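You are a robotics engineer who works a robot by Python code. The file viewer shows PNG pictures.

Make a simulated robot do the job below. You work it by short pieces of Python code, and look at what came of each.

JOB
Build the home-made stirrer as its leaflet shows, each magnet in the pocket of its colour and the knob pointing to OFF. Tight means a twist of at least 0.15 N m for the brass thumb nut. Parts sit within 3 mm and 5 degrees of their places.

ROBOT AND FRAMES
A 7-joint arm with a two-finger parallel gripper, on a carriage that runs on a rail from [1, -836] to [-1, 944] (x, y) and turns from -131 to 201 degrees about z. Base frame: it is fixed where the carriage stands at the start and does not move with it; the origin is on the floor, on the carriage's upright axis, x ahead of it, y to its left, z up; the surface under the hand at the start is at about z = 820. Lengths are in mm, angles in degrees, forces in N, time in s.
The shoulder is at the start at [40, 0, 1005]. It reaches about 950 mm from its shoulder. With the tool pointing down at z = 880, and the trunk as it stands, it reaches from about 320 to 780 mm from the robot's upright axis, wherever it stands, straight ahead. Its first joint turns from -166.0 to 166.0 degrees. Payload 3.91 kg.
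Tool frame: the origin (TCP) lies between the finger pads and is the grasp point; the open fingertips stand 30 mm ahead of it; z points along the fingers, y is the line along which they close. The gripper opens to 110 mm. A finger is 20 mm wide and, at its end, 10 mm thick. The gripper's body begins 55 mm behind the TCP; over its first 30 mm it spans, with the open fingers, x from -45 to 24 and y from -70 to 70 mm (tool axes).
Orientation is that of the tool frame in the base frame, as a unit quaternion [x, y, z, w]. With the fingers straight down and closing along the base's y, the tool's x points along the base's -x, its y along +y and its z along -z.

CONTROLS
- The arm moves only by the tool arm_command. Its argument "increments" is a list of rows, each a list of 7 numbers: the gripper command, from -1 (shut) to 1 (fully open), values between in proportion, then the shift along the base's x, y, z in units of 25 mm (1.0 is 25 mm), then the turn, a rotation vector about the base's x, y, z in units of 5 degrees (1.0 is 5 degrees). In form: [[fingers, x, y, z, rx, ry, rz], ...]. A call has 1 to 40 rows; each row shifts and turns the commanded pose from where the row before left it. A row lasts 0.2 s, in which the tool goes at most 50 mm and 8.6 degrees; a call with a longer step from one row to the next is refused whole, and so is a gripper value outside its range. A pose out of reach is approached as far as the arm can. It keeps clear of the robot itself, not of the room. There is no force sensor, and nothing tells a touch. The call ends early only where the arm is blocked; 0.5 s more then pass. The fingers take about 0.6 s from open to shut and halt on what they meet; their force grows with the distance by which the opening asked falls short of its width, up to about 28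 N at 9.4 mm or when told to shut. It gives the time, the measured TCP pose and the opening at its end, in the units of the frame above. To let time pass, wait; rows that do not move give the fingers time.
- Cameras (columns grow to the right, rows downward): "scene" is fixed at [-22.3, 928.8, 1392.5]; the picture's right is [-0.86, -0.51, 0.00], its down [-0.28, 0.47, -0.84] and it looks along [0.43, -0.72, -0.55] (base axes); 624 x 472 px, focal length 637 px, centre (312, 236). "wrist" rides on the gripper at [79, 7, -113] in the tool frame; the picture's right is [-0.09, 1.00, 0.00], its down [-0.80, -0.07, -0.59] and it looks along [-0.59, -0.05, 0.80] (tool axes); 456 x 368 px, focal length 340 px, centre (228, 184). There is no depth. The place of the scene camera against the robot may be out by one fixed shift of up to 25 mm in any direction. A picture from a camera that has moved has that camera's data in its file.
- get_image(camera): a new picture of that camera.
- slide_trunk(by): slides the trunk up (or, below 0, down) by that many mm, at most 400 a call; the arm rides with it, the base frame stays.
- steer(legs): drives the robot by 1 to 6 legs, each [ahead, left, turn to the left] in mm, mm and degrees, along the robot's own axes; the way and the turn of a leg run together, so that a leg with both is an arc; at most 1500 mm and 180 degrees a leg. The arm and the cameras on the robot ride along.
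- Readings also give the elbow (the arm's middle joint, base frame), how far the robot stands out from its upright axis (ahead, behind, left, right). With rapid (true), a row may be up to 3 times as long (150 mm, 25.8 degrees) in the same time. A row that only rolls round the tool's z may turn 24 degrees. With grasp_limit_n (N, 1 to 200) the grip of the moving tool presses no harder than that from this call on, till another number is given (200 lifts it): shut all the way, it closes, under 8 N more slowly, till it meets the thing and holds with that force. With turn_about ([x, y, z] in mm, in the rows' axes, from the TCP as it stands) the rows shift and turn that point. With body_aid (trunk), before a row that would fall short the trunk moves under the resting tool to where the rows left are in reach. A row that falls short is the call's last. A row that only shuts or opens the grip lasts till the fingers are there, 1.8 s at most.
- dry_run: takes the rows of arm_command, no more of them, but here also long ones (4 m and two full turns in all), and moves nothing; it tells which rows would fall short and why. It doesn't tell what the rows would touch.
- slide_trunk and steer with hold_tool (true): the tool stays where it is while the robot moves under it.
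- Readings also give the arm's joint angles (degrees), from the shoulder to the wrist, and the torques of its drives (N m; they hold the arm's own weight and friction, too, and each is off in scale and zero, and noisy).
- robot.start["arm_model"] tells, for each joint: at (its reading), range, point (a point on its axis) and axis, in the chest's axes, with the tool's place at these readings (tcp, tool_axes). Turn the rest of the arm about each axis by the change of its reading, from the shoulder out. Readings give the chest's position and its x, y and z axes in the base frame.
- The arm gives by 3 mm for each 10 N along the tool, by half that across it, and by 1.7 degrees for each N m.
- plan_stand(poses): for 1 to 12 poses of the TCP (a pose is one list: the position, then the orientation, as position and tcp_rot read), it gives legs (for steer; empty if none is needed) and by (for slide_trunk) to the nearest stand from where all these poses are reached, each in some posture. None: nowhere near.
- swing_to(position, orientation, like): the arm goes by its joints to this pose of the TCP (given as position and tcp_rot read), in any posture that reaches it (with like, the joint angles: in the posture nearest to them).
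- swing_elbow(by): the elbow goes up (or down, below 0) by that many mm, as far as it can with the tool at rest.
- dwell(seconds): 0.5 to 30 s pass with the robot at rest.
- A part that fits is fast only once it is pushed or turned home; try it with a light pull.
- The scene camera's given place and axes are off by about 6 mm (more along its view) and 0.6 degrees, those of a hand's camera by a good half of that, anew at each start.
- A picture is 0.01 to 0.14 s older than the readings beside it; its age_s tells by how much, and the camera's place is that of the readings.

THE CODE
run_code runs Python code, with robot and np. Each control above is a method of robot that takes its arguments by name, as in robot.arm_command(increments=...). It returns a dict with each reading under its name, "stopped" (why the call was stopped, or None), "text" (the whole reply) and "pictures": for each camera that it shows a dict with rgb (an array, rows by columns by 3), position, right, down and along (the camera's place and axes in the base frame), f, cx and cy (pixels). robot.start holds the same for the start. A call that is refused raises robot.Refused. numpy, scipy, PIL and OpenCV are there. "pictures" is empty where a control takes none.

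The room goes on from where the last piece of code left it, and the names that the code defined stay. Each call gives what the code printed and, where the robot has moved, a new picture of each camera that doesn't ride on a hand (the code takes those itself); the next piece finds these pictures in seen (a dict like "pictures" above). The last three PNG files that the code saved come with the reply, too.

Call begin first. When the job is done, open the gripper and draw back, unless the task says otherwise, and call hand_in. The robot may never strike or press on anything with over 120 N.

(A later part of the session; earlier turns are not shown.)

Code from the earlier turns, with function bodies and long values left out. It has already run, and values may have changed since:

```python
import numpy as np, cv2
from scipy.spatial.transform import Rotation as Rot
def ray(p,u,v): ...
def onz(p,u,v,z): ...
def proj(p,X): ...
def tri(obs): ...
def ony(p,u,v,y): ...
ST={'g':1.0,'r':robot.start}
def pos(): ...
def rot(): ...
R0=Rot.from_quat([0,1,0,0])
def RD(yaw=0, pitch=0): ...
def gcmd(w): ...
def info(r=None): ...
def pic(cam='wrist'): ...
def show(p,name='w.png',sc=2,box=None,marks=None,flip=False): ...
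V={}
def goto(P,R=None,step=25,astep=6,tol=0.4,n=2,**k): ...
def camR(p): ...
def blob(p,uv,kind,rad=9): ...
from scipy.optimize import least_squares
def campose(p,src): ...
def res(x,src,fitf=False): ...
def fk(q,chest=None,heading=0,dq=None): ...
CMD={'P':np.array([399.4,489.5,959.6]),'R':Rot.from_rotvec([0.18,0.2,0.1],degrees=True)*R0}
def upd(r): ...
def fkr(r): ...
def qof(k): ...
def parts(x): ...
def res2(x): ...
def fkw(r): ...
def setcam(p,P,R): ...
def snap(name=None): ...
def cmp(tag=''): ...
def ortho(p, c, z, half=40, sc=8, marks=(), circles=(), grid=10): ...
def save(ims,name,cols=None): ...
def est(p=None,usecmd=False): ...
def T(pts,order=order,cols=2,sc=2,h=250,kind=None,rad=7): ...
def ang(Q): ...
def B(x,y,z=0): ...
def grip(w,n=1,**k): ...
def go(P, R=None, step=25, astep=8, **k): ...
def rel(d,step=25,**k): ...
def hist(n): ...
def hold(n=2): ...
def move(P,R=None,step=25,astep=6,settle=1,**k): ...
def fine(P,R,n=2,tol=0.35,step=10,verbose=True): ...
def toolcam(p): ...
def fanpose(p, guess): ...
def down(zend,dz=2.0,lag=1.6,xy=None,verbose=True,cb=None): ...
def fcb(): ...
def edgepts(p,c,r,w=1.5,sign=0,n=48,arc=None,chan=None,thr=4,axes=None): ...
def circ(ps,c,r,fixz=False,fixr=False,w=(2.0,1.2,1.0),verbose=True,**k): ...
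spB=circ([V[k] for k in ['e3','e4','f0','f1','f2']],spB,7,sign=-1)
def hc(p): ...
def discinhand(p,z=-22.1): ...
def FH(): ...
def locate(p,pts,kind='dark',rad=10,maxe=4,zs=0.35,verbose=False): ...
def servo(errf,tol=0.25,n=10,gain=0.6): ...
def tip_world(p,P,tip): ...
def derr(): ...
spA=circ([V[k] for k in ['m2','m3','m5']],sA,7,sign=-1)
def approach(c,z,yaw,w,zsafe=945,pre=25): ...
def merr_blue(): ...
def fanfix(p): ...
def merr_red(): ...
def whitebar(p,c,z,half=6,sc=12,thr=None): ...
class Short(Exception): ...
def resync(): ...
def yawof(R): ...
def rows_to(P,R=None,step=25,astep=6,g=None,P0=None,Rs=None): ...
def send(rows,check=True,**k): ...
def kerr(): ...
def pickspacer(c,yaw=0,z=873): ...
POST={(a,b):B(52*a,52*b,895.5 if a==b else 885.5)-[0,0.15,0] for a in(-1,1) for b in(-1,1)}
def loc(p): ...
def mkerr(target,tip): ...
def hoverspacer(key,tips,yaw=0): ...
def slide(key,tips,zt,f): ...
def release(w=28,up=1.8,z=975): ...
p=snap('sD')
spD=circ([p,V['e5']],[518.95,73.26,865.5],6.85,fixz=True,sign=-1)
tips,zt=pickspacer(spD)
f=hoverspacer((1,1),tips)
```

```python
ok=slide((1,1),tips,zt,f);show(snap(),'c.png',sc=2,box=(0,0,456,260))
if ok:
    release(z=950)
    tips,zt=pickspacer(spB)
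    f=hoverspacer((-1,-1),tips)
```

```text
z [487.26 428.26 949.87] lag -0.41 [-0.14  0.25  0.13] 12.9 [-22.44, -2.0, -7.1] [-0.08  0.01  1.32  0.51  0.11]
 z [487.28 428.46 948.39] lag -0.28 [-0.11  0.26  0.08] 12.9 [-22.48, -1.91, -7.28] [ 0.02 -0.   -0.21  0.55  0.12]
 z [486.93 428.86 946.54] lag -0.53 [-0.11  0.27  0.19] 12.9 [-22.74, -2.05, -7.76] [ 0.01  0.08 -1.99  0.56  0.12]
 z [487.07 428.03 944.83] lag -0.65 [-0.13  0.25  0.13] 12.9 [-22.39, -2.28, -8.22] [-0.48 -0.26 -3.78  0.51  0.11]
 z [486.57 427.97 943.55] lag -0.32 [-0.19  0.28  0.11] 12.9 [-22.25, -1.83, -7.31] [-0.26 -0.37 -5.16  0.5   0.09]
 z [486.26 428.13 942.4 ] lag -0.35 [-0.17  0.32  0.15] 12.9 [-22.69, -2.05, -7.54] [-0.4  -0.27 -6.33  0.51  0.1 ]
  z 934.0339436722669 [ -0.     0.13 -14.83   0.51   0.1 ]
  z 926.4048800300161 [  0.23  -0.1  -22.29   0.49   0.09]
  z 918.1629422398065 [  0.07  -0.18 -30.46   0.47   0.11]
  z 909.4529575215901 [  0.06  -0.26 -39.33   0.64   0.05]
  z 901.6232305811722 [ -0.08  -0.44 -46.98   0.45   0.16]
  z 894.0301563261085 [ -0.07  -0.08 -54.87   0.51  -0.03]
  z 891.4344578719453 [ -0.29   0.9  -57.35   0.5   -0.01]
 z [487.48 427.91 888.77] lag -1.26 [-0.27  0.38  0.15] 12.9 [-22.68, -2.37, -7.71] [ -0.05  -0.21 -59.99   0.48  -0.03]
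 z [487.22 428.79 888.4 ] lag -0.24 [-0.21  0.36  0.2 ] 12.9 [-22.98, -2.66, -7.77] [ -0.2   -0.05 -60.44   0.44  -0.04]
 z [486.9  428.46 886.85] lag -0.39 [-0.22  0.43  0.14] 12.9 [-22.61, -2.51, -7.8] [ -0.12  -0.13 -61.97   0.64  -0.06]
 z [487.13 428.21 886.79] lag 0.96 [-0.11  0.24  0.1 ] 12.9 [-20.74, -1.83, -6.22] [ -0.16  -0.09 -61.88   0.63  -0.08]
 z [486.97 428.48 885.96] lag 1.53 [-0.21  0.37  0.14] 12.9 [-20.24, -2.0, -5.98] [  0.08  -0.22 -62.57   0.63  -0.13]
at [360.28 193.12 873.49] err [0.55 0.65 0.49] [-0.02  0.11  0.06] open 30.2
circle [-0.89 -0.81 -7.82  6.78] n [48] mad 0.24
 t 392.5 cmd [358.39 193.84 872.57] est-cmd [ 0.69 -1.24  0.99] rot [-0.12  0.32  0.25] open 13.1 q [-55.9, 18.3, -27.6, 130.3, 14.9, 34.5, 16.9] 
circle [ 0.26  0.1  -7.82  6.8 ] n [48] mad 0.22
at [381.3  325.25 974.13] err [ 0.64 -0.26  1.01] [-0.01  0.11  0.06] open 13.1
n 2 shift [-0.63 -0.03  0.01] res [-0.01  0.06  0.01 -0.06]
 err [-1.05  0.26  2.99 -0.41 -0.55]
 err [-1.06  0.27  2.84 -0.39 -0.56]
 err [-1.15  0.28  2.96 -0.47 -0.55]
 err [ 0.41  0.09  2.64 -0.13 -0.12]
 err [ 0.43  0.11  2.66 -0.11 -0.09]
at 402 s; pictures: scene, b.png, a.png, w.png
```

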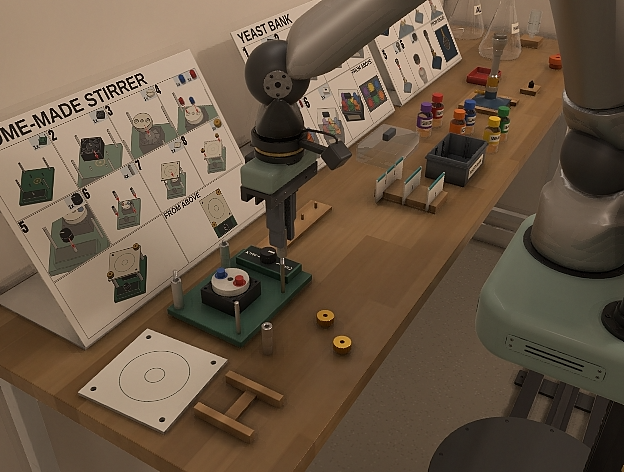

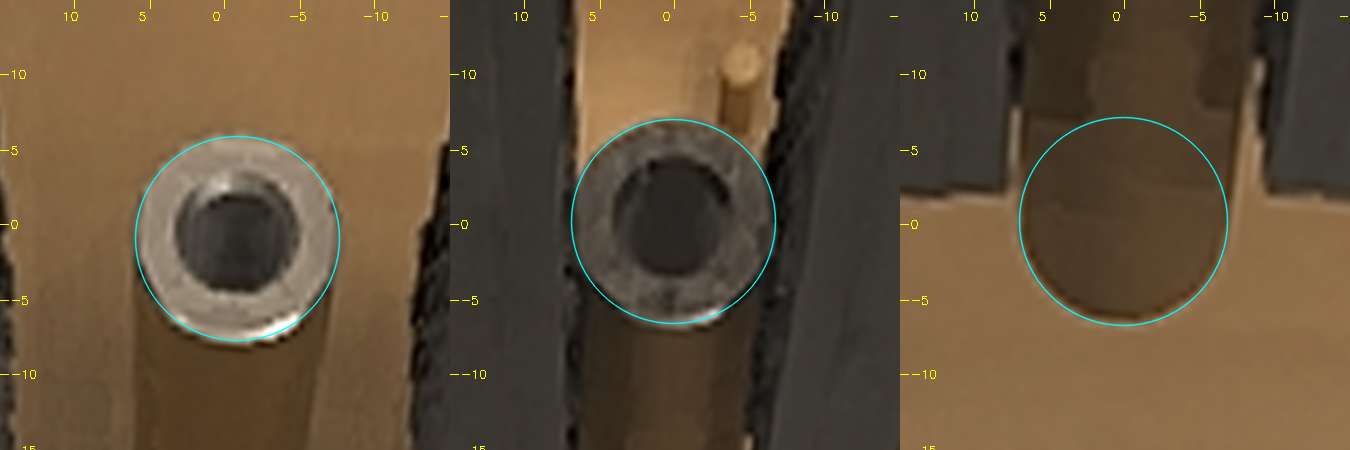

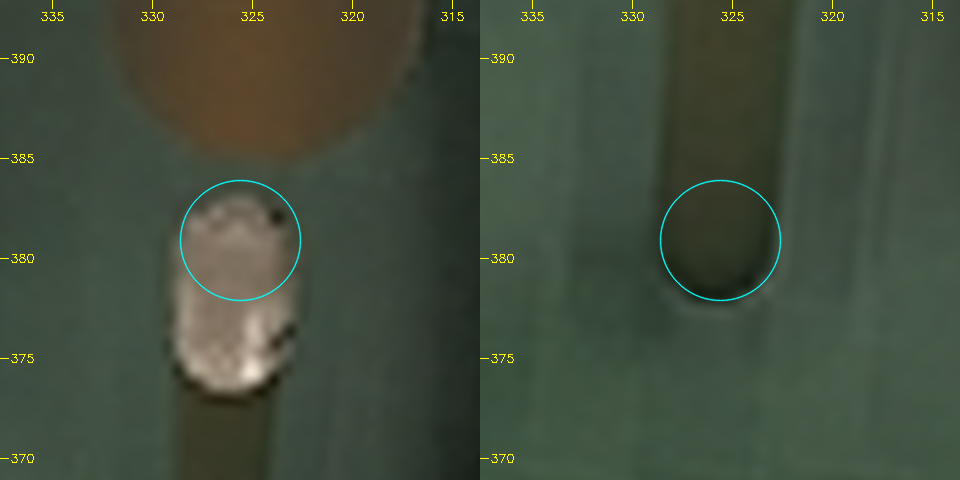

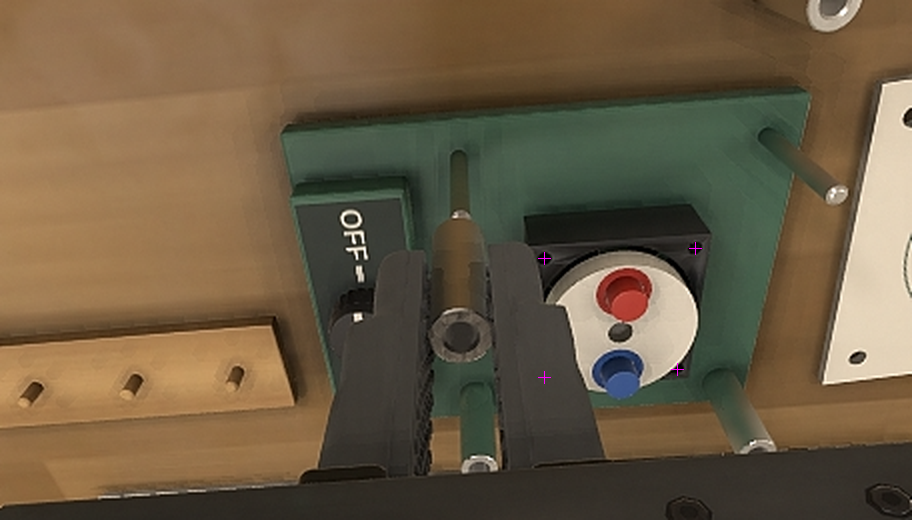

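```python
ok=slide((-1,-1),tips,zt,f)
if ok:
    release(z=950)
    tips,zt=pickspacer(spA)
    f=hoverspacer((-1,1),tips)
```

```text
z [381.05 325.32 950.66] lag 0.64 [-0.06  0.14  0.22] 13.1 [-15.56, -1.68, -6.6] [-0.41 -0.35  1.58  0.44  0.07]
 z [380.38 325.78 949.2 ] lag 0.78 [-0.04  0.16  0.3 ] 13.1 [-15.35, -1.37, -6.7] [-0.46 -0.42  0.13  0.43  0.06]
 z [380.85 325.27 947.2 ] lag 0.38 [-0.09  0.19  0.17] 13.1 [-15.37, -1.22, -6.55] [-0.25 -0.22 -1.77  0.43  0.07]
 z [380.97 325.46 945.75] lag 0.53 [-0.02  0.15  0.18] 13.1 [-14.78, -1.0, -6.26] [-0.28 -0.28 -3.43  0.44  0.06]
 z [380.94 325.33 943.82] lag 0.19 [-0.07  0.18  0.13] 13.1 [-15.87, -1.01, -6.51] [-0.38 -0.18 -5.3   0.4   0.06]
 z [380.94 325.33 943.82] lag 0.69 [-0.07  0.18  0.13] 13.1 [-15.67, -1.11, -6.96] [-0.37 -0.17 -5.29  0.41  0.06]
  z 935.9595323506992 [ -0.35  -0.11 -13.54   0.29   0.19]
  z 927.0618189815423 [ -0.07  -0.02 -22.07   0.27   0.24]
  z 919.2372812555967 [  1.39   0.48 -30.42   0.4    0.09]
  z 910.586782329665 [ -0.05  -0.13 -38.45   0.4    0.04]
  z 903.3636924895372 [ -0.17  -0.14 -45.76   0.39   0.02]
  z 894.8729816200763 [ -0.07  -0.09 -54.18   0.7    0.23]
  z 891.7757851913481 [ -0.02  -0.05 -57.49   0.54   0.15]
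 z [380.91 325.69 890.74] lag 0.36 [-0.01  0.19  0.31] 13.1 [-15.57, -2.79, -4.85] [  0.18   0.03 -58.66   0.41   0.15]
 z [381.11 324.9  889.65] lag 0.68 [0.   0.18 0.18] 13.1 [-15.43, -2.52, -5.41] [ -0.22  -0.12 -59.68   0.27   0.35]
 z [381.44 325.05 887.94] lag 0.36 [0.01 0.17 0.19] 13.1 [-16.31, -2.74, -5.14] [ -0.5   -0.37 -61.31   0.38   0.22]
 z [381.26 324.73 887.53] lag 1.35 [-0.    0.17  0.18] 13.1 [-15.53, -2.79, -4.51] [ -0.31  -0.27 -61.64   0.29   0.33]
 z [380.94 325.7  887.18] lag 2.40 [0.07 0.2  0.2 ] 13.1 [-13.6, -2.16, -3.33] [ -0.03  -0.07 -61.94   0.27   0.3 ]
at [337.7  427.78 872.08] err [-0.06  0.18 -0.92] [0.05 0.19 0.06] open 29.7
circle [-0.2  -0.03 -6.44  6.92] n [48] mad 0.12
 t 426.2 cmd [336.14 429.08 872.36] est-cmd [ 1.54 -1.66 -0.3 ] rot [0.07 0.36 0.04] open 13.4 q [-71.1, 34.6, -21.1, 101.8, 16.5, 46.7, 42.2] 
circle [-0.03  0.16 -6.44  6.76] n [48] mad 0.18
at [382.3  430.06 962.14] err [-0.33  0.63  0.4 ] [ 0.15 -0.11 -0.22] open 13.4
n 2 shift [ 0.19 -0.33  0.33] res [-0.21 -0.33  0.21  0.36]
 err [ 0.47 -0.03  2.89  0.53 -0.37]
 err [ 0.33  0.06  3.29  0.08 -0.69]
at 432 s; pictures: scene, b.png, a.png, w.png
```

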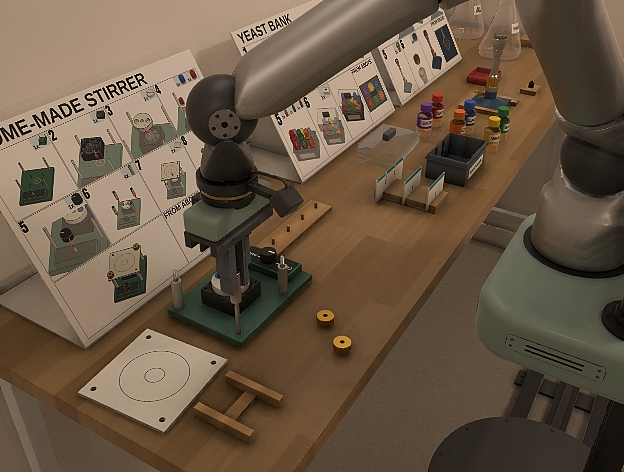

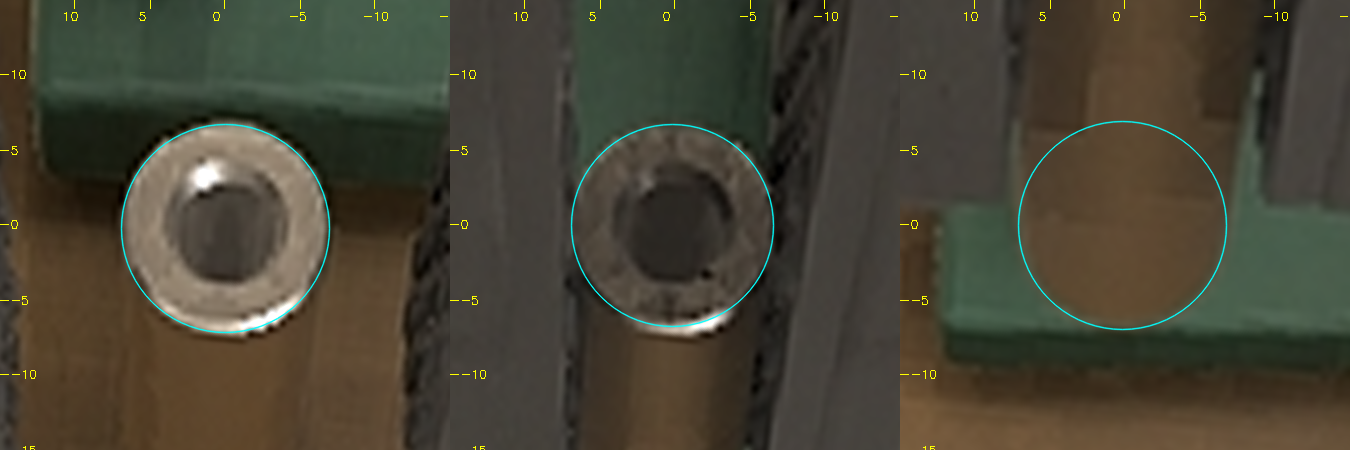

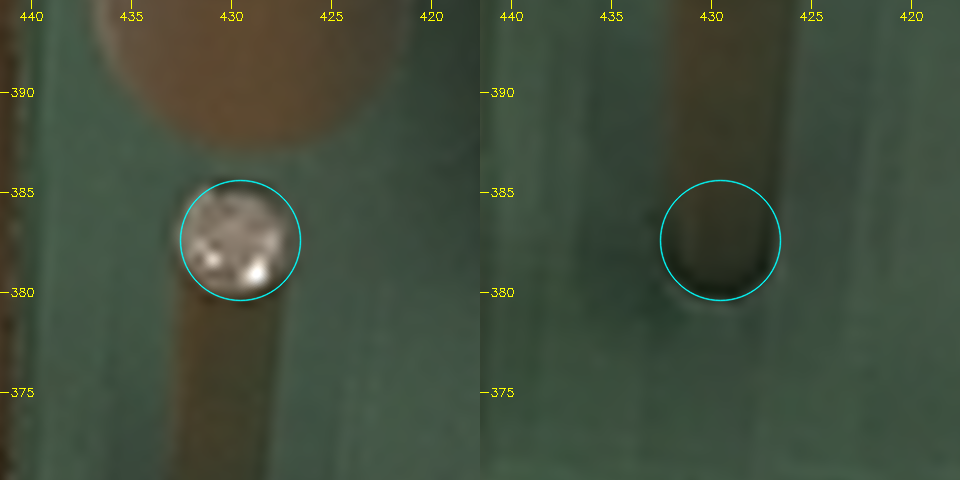

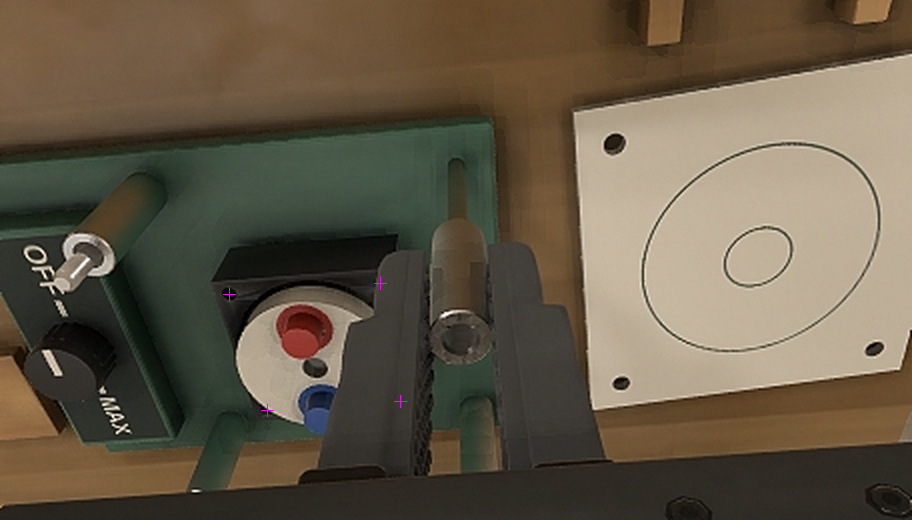

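```python
ok=slide((-1,1),tips,zt,f)
if ok:
    release(z=960);grip(110)
    for nm,(x_,y_,z_,yaw,pit) in dict(p0=(420,377,975,0,0),p1=(433,390,975,-90,0),p2=(433,560,950,0,0),p3=(433,560,950,90,0)).items():
        r=move([x_,y_,z_],RD(yaw,pit),astep=8);snap(nm)
    order=['p0','p1','p2','p3']
    save([cv2.resize(V[k]['rgb'][:250],None,fx=2,fy=2,interpolation=cv2.INTER_CUBIC) for k in order],'a.png',2)
    for key,t in POST.items(): circ([V['p0'],V['p1']],[t[0],t[1],879.6],6.85,sign=-1,w=(1.5,1,1))
```

```text
z [383.1  429.82 939.59] lag 0.05 [ 0.04  0.01 -0.06] 13.4 [-18.86, -2.03, -6.8] [ 0.6  -0.12  1.76 -0.08  0.15]
 z [382.97 430.05 938.07] lag 0.13 [ 0.03  0.04 -0.02] 13.4 [-19.28, -1.63, -7.31] [0.37 0.09 0.36 0.   0.12]
 z [382.74 429.78 936.61] lag 0.27 [ 0.    0.1  -0.07] 13.4 [-19.15, -1.71, -6.97] [ 0.52 -0.04 -1.03 -0.02  0.14]
 z [382.91 429.35 935.47] lag 0.73 [ 0.08  0.09 -0.07] 13.4 [-19.77, -2.32, -7.3] [-0.22  0.43 -2.27 -0.09  0.13]
 z [382.58 429.5  933.96] lag 0.82 [ 0.03  0.09 -0.02] 13.4 [-19.1, -2.0, -7.11] [ 0.09  0.32 -3.81 -0.15  0.12]
 z [382.75 429.24 931.51] lag -0.22 [-0.06  0.08 -0.04] 13.4 [-19.3, -2.34, -6.7] [ 0.23  0.03 -6.12 -0.14  0.05]
  z 924.3963912461784 [  0.12   0.32 -13.36   0.04   0.11]
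  z 916.1531937637992 [  0.02   0.17 -21.79  -0.02   0.11]
  z 908.5149308797098 [  0.1    0.23 -29.38  -0.14   0.12]
  z 899.8181879680044 [ -0.52  -0.07 -38.14  -0.27   0.04]
  z 891.6751996824981 [  0.03  -0.1  -46.    -0.19   0.29]
 z [382.54 429.55 890.71] lag 0.43 [-0.02  0.08  0.  ] 13.4 [-20.22, -2.03, -6.6] [  0.05  -0.2  -47.03  -0.12   0.2 ]
 z [382.57 429.79 889.12] lag 0.24 [ 0.06  0.06 -0.07] 13.4 [-20.14, -1.93, -6.06] [ -0.21   0.13 -48.77  -0.26   0.13]
 z [382.69 429.09 887.76] lag 0.28 [-0.02  0.08 -0.02] 13.4 [-20.66, -1.86, -6.21] [ -0.17  -0.02 -49.91  -0.27   0.03]
 z [382.95 429.44 886.72] lag 0.64 [ 0.01 -0.   -0.02] 13.4 [-20.24, -1.97, -6.42] [ -0.13  -0.1  -51.1   -0.32   0.07]
 z [382.83 429.57 886.56] lag 1.88 [ 0.1   0.04 -0.08] 13.4 [-17.44, -1.13, -5.81] [  0.06  -0.04 -51.26  -0.32  -0.05]
circle [381.14 325.18 878.84   6.91] n [48, 45] mad 0.15
circle [383.21 429.56 879.04   6.95] n [40, 48] mad 0.09
circle [484.6  323.9  879.11   6.98] n [48, 48] mad 0.17
circle [487.23 427.98 878.85   6.95] n [45, 37] mad 0.19
at 457 s; pictures: scene, a.png
```

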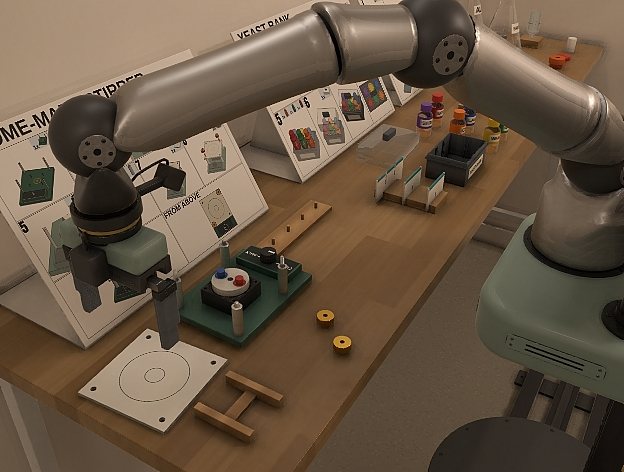

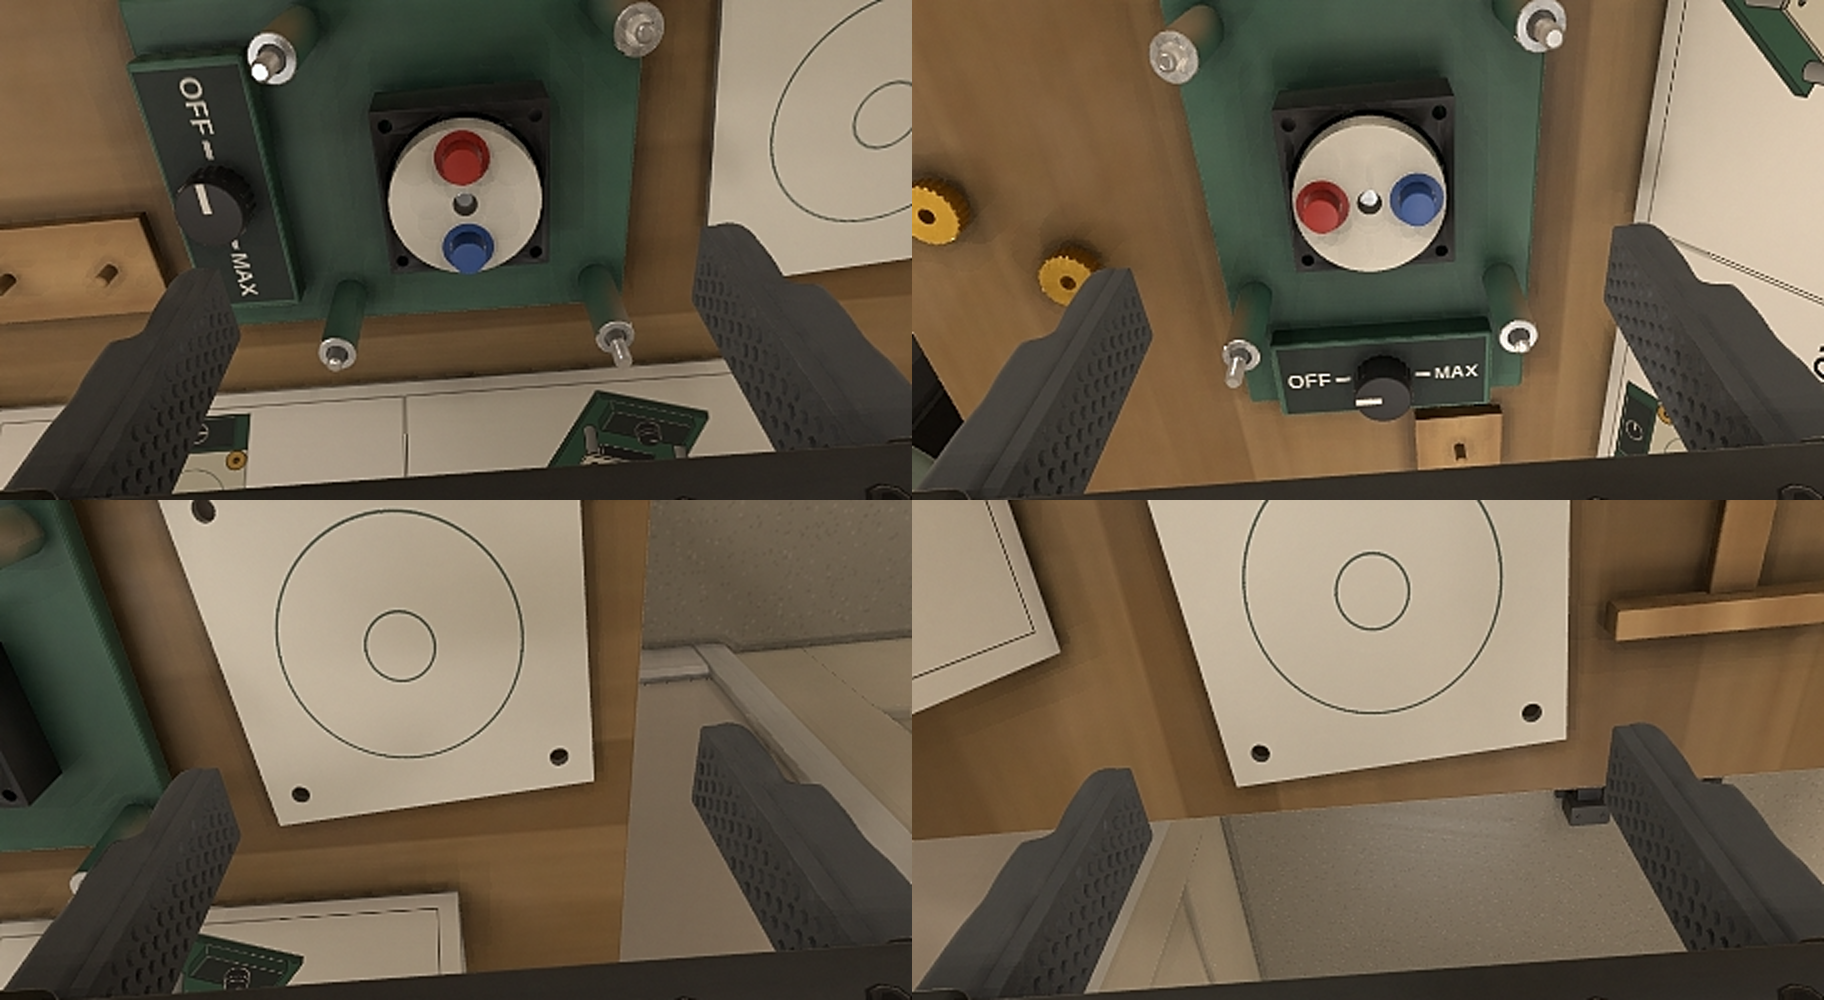

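```python
p=V['p2'];print('edge',[onz(p,u/2,(v-500)/2,819.8) for u,v in [(649,520),(620,950)]]);p=V['p3'];print([onz(p,(u-912)/2,(v-500)/2,819.8) for u,v in [(920,838),(1500,793),(1800,770)]])
print('plate corners',[onz(V['v2'],u/3,v/3,824) for u,v in [(431,250),(913,166),(946,614),(534,671)]])
circ([V[k] for k in ['d5','d1','d13','d9']],[487.42,490.81,824],3.5,sign=1,w=(1,1))
print('H',onz(V['v2'],486/3,162/3,838),onz(V['v2'],760/3,138/3,838))
move([330,570,1000],RD(121));s1=pic('scene');P1=est()[0];grip(4);send(hold(1));s2=pic('scene')
uv=proj(s1,P1+[0,0,50]);print(uv,(P1+[0,0,70]-s1['position'])@s1['along'])
x0,y0=int(uv[0])-100,max(0,int(uv[1])-130)
save([cv2.resize(s_['rgb'][y0:y0+220,x0:x0+200],None,fx=4,fy=4,interpolation=cv2.INTER_CUBIC) for s_ in (s1,s2)],'a.png')
show(snap(),sc=2)
```

```text
edge [array([399.81, 624.18, 819.8 ]), array([588.7 , 624.05, 819.8 ])]
[array([631.78, 622.13, 819.8 ]), array([386.46, 622.71, 819.8 ]), array([267.01, 623.12, 819.8 ])]
plate corners [array([371.74, 470.23, 824.  ]), array([362.48, 599.66, 824.  ]), array([492.29, 608.31, 824.  ]), array([501.24, 479.16, 824.  ])]
circle [487.45 490.89 824.11   3.63] n [48, 48, 48, 48] mad 0.09
H [351.25 491.54 838.  ] [352.08 559.76 838.  ]
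[184.92 257.49] 586.6145423477436
at 465 s; pictures: scene, a.png, w.png
```

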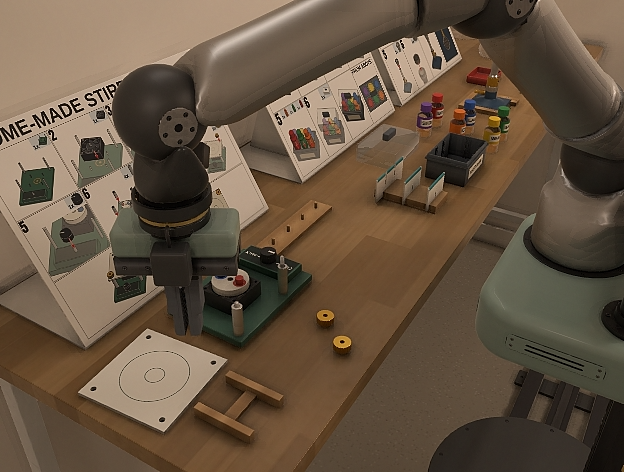

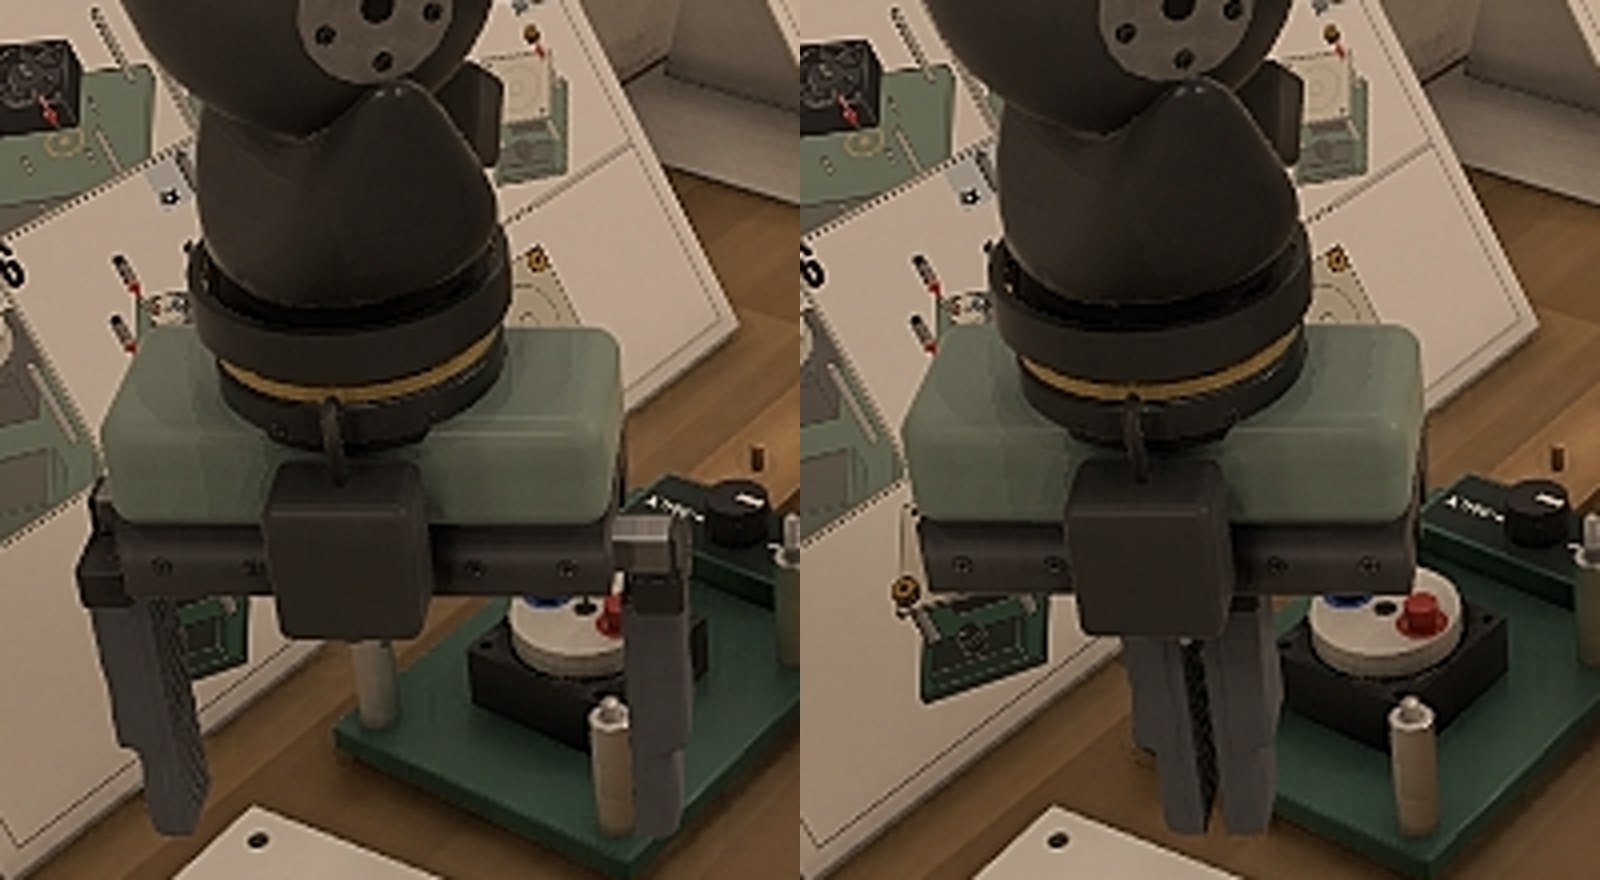

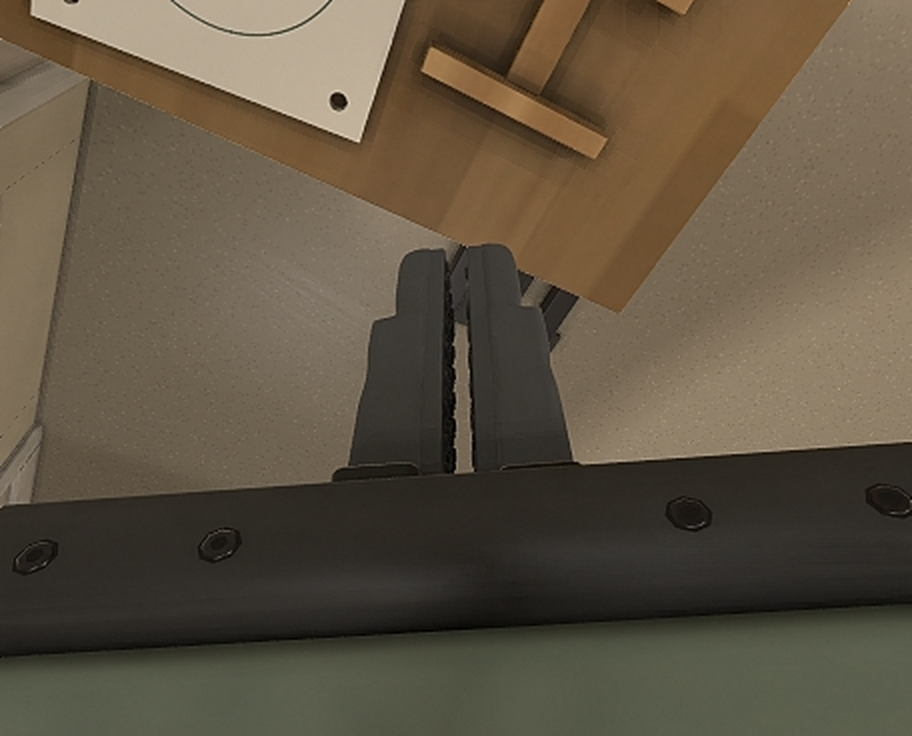

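```python
def RH(yaw=0,tilt=0):
    # fingers along -y, closing vertically, camera on the -x side; tilt>0 points them down
    return Rot.from_euler('z',yaw,degrees=True)*Rot.from_euler('x',-90+tilt,degrees=True)*R0
qh=RH().as_quat().tolist()
print(robot.plan_stand(poses=[[432,720,822]+qh,[432,662,822]+qh,[432,662,920]+qh,[434,444,920]+qh,[434,444,881]+qh,[434,520,881]+qh])['text'])
R=RD(90);ST['g']=gcmd(60)
go([432,457,945],R);go([432,457,875],R,step=12);fine([432,457,875],R,n=1)
go([432,457,855],None,step=6);cmp()
p=snap();show(p,sc=3,box=(0,0,456,260));show(pic('scene'),'s.png',sc=5,box=(100,230,300,420))
```

```text
legs: [[-0.7, 526.4, 0.0]]
by: 0.0
at [432.2  457.36 875.11] err [0.2  0.36 0.11] [0.03 0.02 0.  ] open 59.9
 t 470.3 cmd [430.73 457.07 855.8 ] est-cmd [ 1.21 -0.49  1.12] rot [0.07 0.07 0.01] open 59.9 q [-52.9, 44.4, -5.4, 83.1, 4.8, 52.7, -43.9]
at 470 s; pictures: scene, w.png, s.png
```

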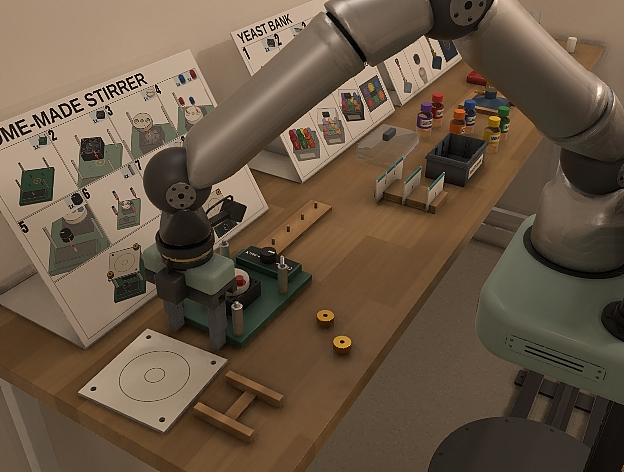

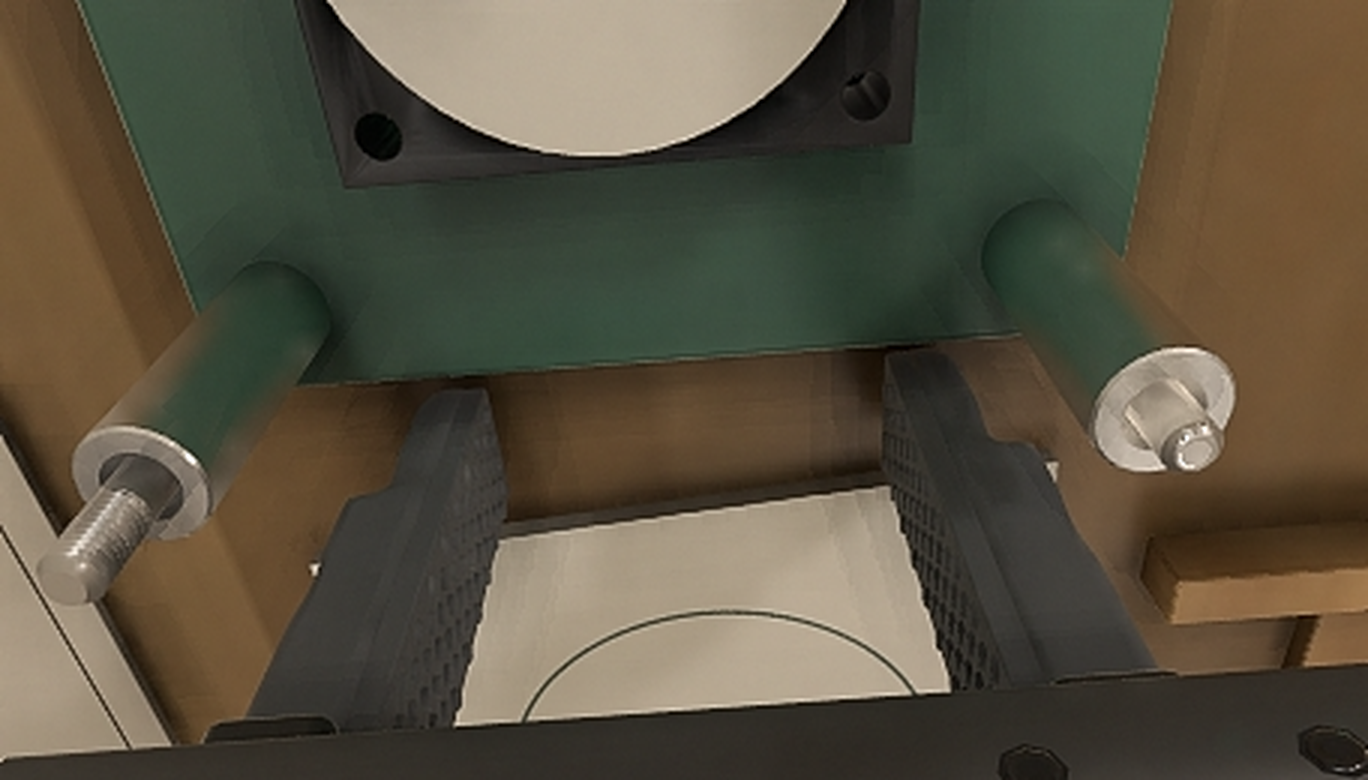

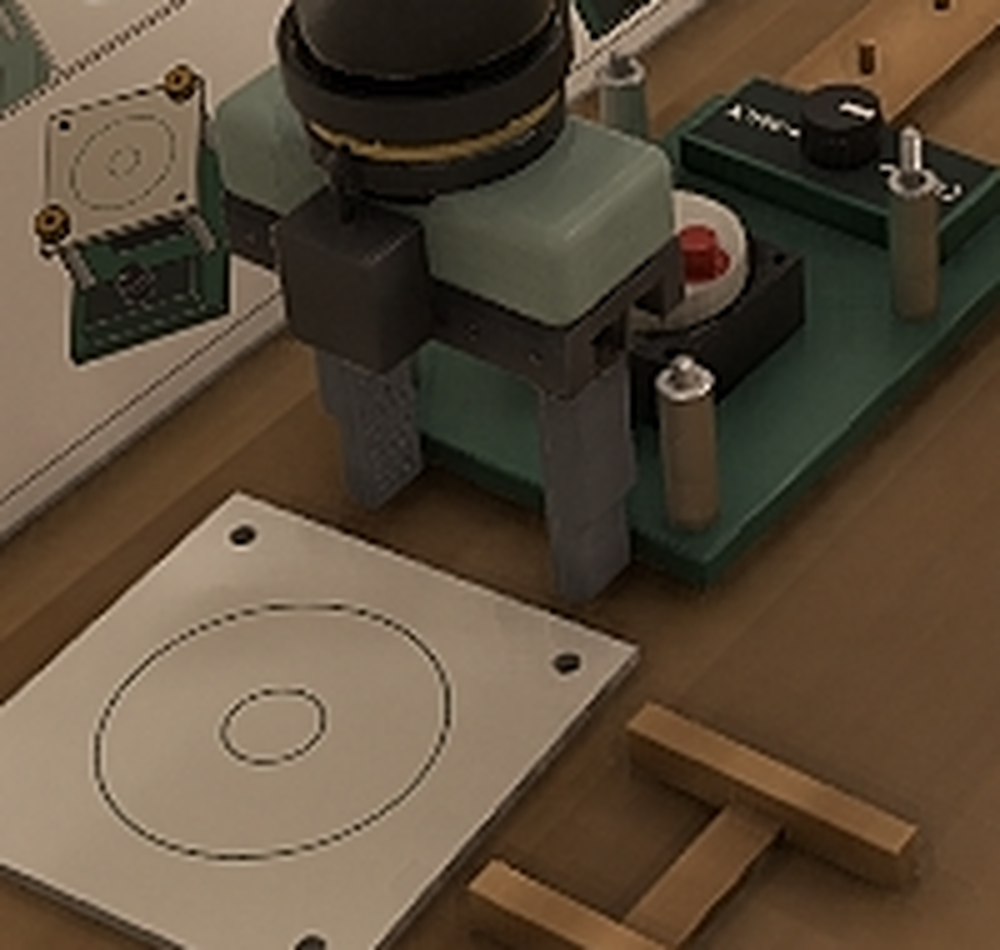

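```python
down(850.8,dz=1.5,lag=1.2)
cmp()
def plateholes(p,c,yaw,z=824.0,rad=12):
    Rz=Rot.from_euler('z',yaw,degrees=True);o=[]
    for a,b in [(-1,-1),(-1,1),(1,1),(1,-1)]:
        X=np.array([*c,z])+Rz.apply([52*a,52*b,0]);uv=proj(p,X);bb=blob(p,uv,'dark',rad)
        if bb is not None and np.linalg.norm(bb-uv)<rad: o.append(((a,b),bb))
    return o
for i in range(3):
    P=est()[0];move(CMD['P']+[432-P[0],12,0.6*(850.8-P[2])],None,step=2.5);cmp()
p=snap();show(p,sc=2,box=(0,0,456,260));show(pic('scene'),'s.png',sc=4,box=(40,230,300,472))
```

```text
z [431.81 456.49 854.56] lag -0.87 [0.01 0.11 0.01] 59.9 [-23.55, -0.65, -6.83] 
 z [431.66 456.67 853.3 ] lag -0.63 [-0.    0.1   0.01] 59.9 [-22.77, -0.25, -7.07] 
 z [431.44 457.22 851.3 ] lag -1.13 [0.02 0.13 0.06] 59.9 [-22.8, -0.69, -6.71] 
 z [431.73 457.07 850.28] lag -0.65 [0.07 0.07 0.06] 59.9 [-21.59, -0.37, -6.56] 
 z [431.51 456.8  850.7 ] lag -0.10 [0.07 0.08 0.06] 60.0 [-21.94, -0.11, -6.35] 
 t 472.9 cmd [430.73 457.07 849.68] est-cmd [ 0.78 -0.27  1.03] rot [0.07 0.08 0.06] open 60.0 q [-52.9, 44.9, -5.3, 83.3, 4.8, 52.0, -43.9] 
 t 474.2 cmd [431.22 469.07 849.74] est-cmd [ 0.83 -0.98  0.69] rot [-0.07  0.05  0.02] open 60.0 q [-53.4, 46.2, -5.2, 80.8, 4.6, 53.3, -43.0] 
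 t 475.5 cmd [431.17 481.07 849.96] est-cmd [ 0.88 -0.73  0.48] rot [-0.08  0.04  0.11] open 59.7 q [-54.0, 47.5, -5.1, 78.2, 4.5, 54.6, -42.2] 
 t 476.8 cmd [431.12 493.07 850.18] est-cmd [ 1.14 -0.73  0.07] rot [-0.06  0.07 -0.02] open 59.7 q [-54.5, 48.9, -5.0, 75.5, 4.5, 55.9, -41.3]
at 477 s; pictures: scene, w.png, s.png
```

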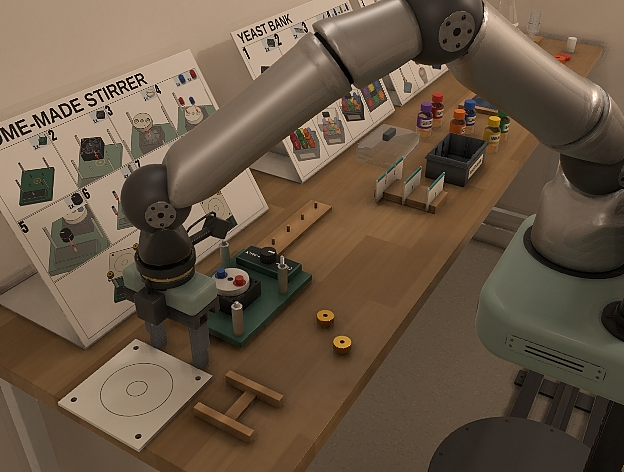

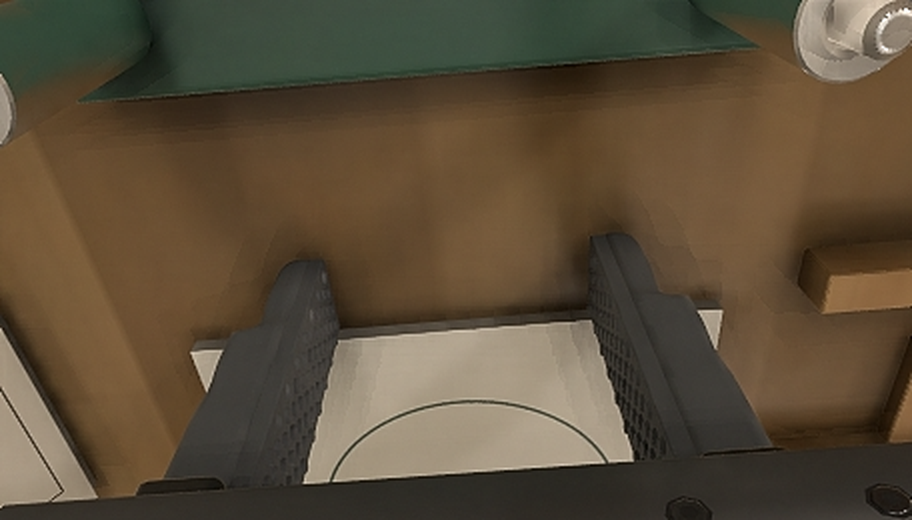

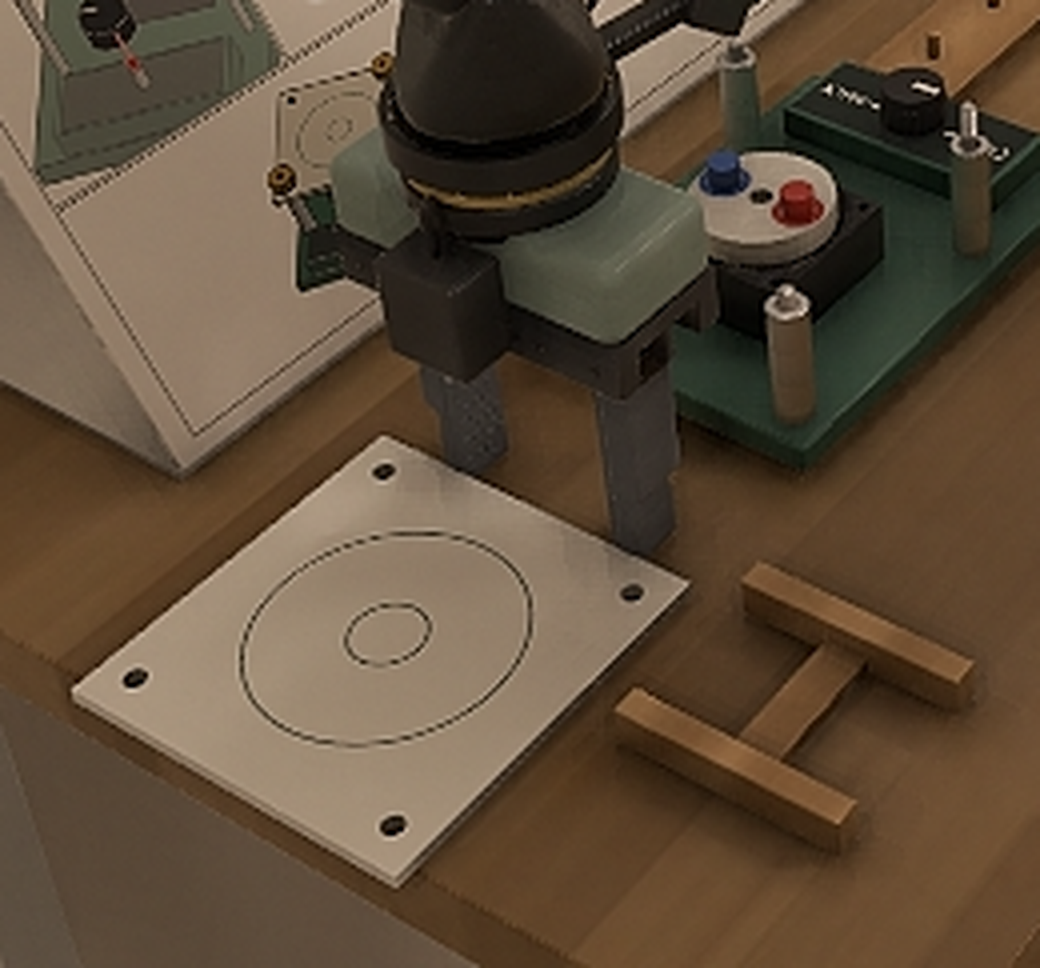

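```python
a=onz(p,191/2,351/2,824);b=onz(p,722/2,310/2,824);print(a,b)
todo=531-(a[1]+b[1])/2;print(todo)
assert 20<todo<36
for i in range(2):
    P=est()[0];move(CMD['P']+[432-P[0],todo/2,0.6*(850.8-P[2])],None,step=2.5);cmp()
rel([0,-5,2],step=3);rel([0,0,30],step=10);rel([0,0,50]);grip(110)
for nm,(x_,y_,z_,yaw,pit) in dict(q0=(433,575,950,90,0),q1=(405,596,950,0,0),q2=(400,600,925,0,0)).items():
    r=move([x_,y_,z_],RD(yaw,pit),astep=8);snap(nm)
def fitplate(ps,c,yaw,z=824.0):
    O=[(p,plateholes(p,c,yaw,z)) for p in ps]
    def f(x):
        Rz=Rot.from_euler('z',x[3],degrees=True)
        return np.concatenate([proj(p,x[:3]+Rz.apply([52*a,52*b,0]))-uv for p,o in O for (a,b),uv in o])
    s_=least_squares(f,[*c,z,yaw]);print('plate',s_.x,[len(o) for p,o in O],s_.fun);return s_.x
PL=fitplate([V[k] for k in ['q0','q1','q2']],[(a[0]+b[0])/2,596],0)
save([V[k]['rgb'][:250] for k in ['q0','q1','q2']],'a.png')
```

```text
[499.98 502.4  824.  ] [370.09 503.15 824.  ]
28.227386881974155
 t 478.3 cmd [430.86 507.19 850.51] est-cmd [1.51 0.52 0.25] rot [0.   0.06 0.06] open 59.9 q [-55.1, 50.6, -4.8, 72.0, 4.4, 57.6, -40.4] 
 t 479.8 cmd [430.49 521.3  850.53] est-cmd [ 1.31  0.2  -0.07] rot [-0.07  0.09  0.02] open 59.9 q [-55.7, 52.4, -4.7, 68.5, 4.3, 59.4, -39.4] 
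plate [434.84 596.68 824.8   -0.19] [4, 4, 4] [ 0.82  0.02  0.3  -0.42  0.59 -0.3   0.69 -0.11  0.33  1.9  -0.11  1.78
  0.18  0.94  0.35  1.35  0.1  -0.94 -0.01 -0.88 -0.15 -0.91 -0.01 -0.89]
at 488 s; pictures: scene, a.png
```

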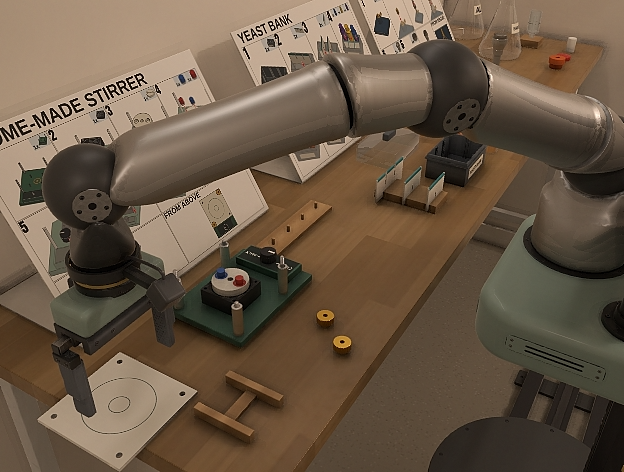

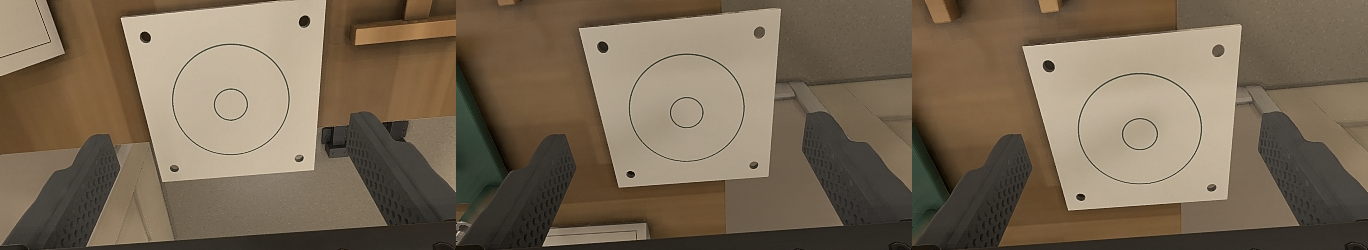

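```python
move([400,560,1050],RD(0));move([380,480,1080],RD(80,45),astep=8);cmp();p=snap('look');show(p,'a.png',sc=2,flip=True)
move([380,480,1080],RD(30,45),astep=8);p=snap('look2');show(p,'b.png',sc=2,flip=True)
move([400,250,1080],RD(0),astep=8);cmp()
for yy in (526,600,680):
    pass
print(robot.plan_stand(poses=[[435,730,822]+qh,[435,662,822]+qh,[434,444,920]+qh,[434,444,881]+qh])['text'])
```

```text
t 492.6 cmd [ 380.  480. 1080.] est-cmd [1.41 0.85 0.45] rot [0.03 0.01 0.2 ] open 110.2 q [-36.3, 14.3, 12.4, 104.6, 43.8, 29.0, -65.8] 
 t 496.9 cmd [ 400.  250. 1080.] est-cmd [1.11 0.01 0.43] rot [0.29 0.26 0.18] open 110.2 q [-78.5, 11.3, -50.1, 102.8, 9.6, 70.2, 25.5] 
legs: [[-0.7, 526.4, 0.0]]
by: 0.0
at 497 s; pictures: scene, a.png, b.png
```

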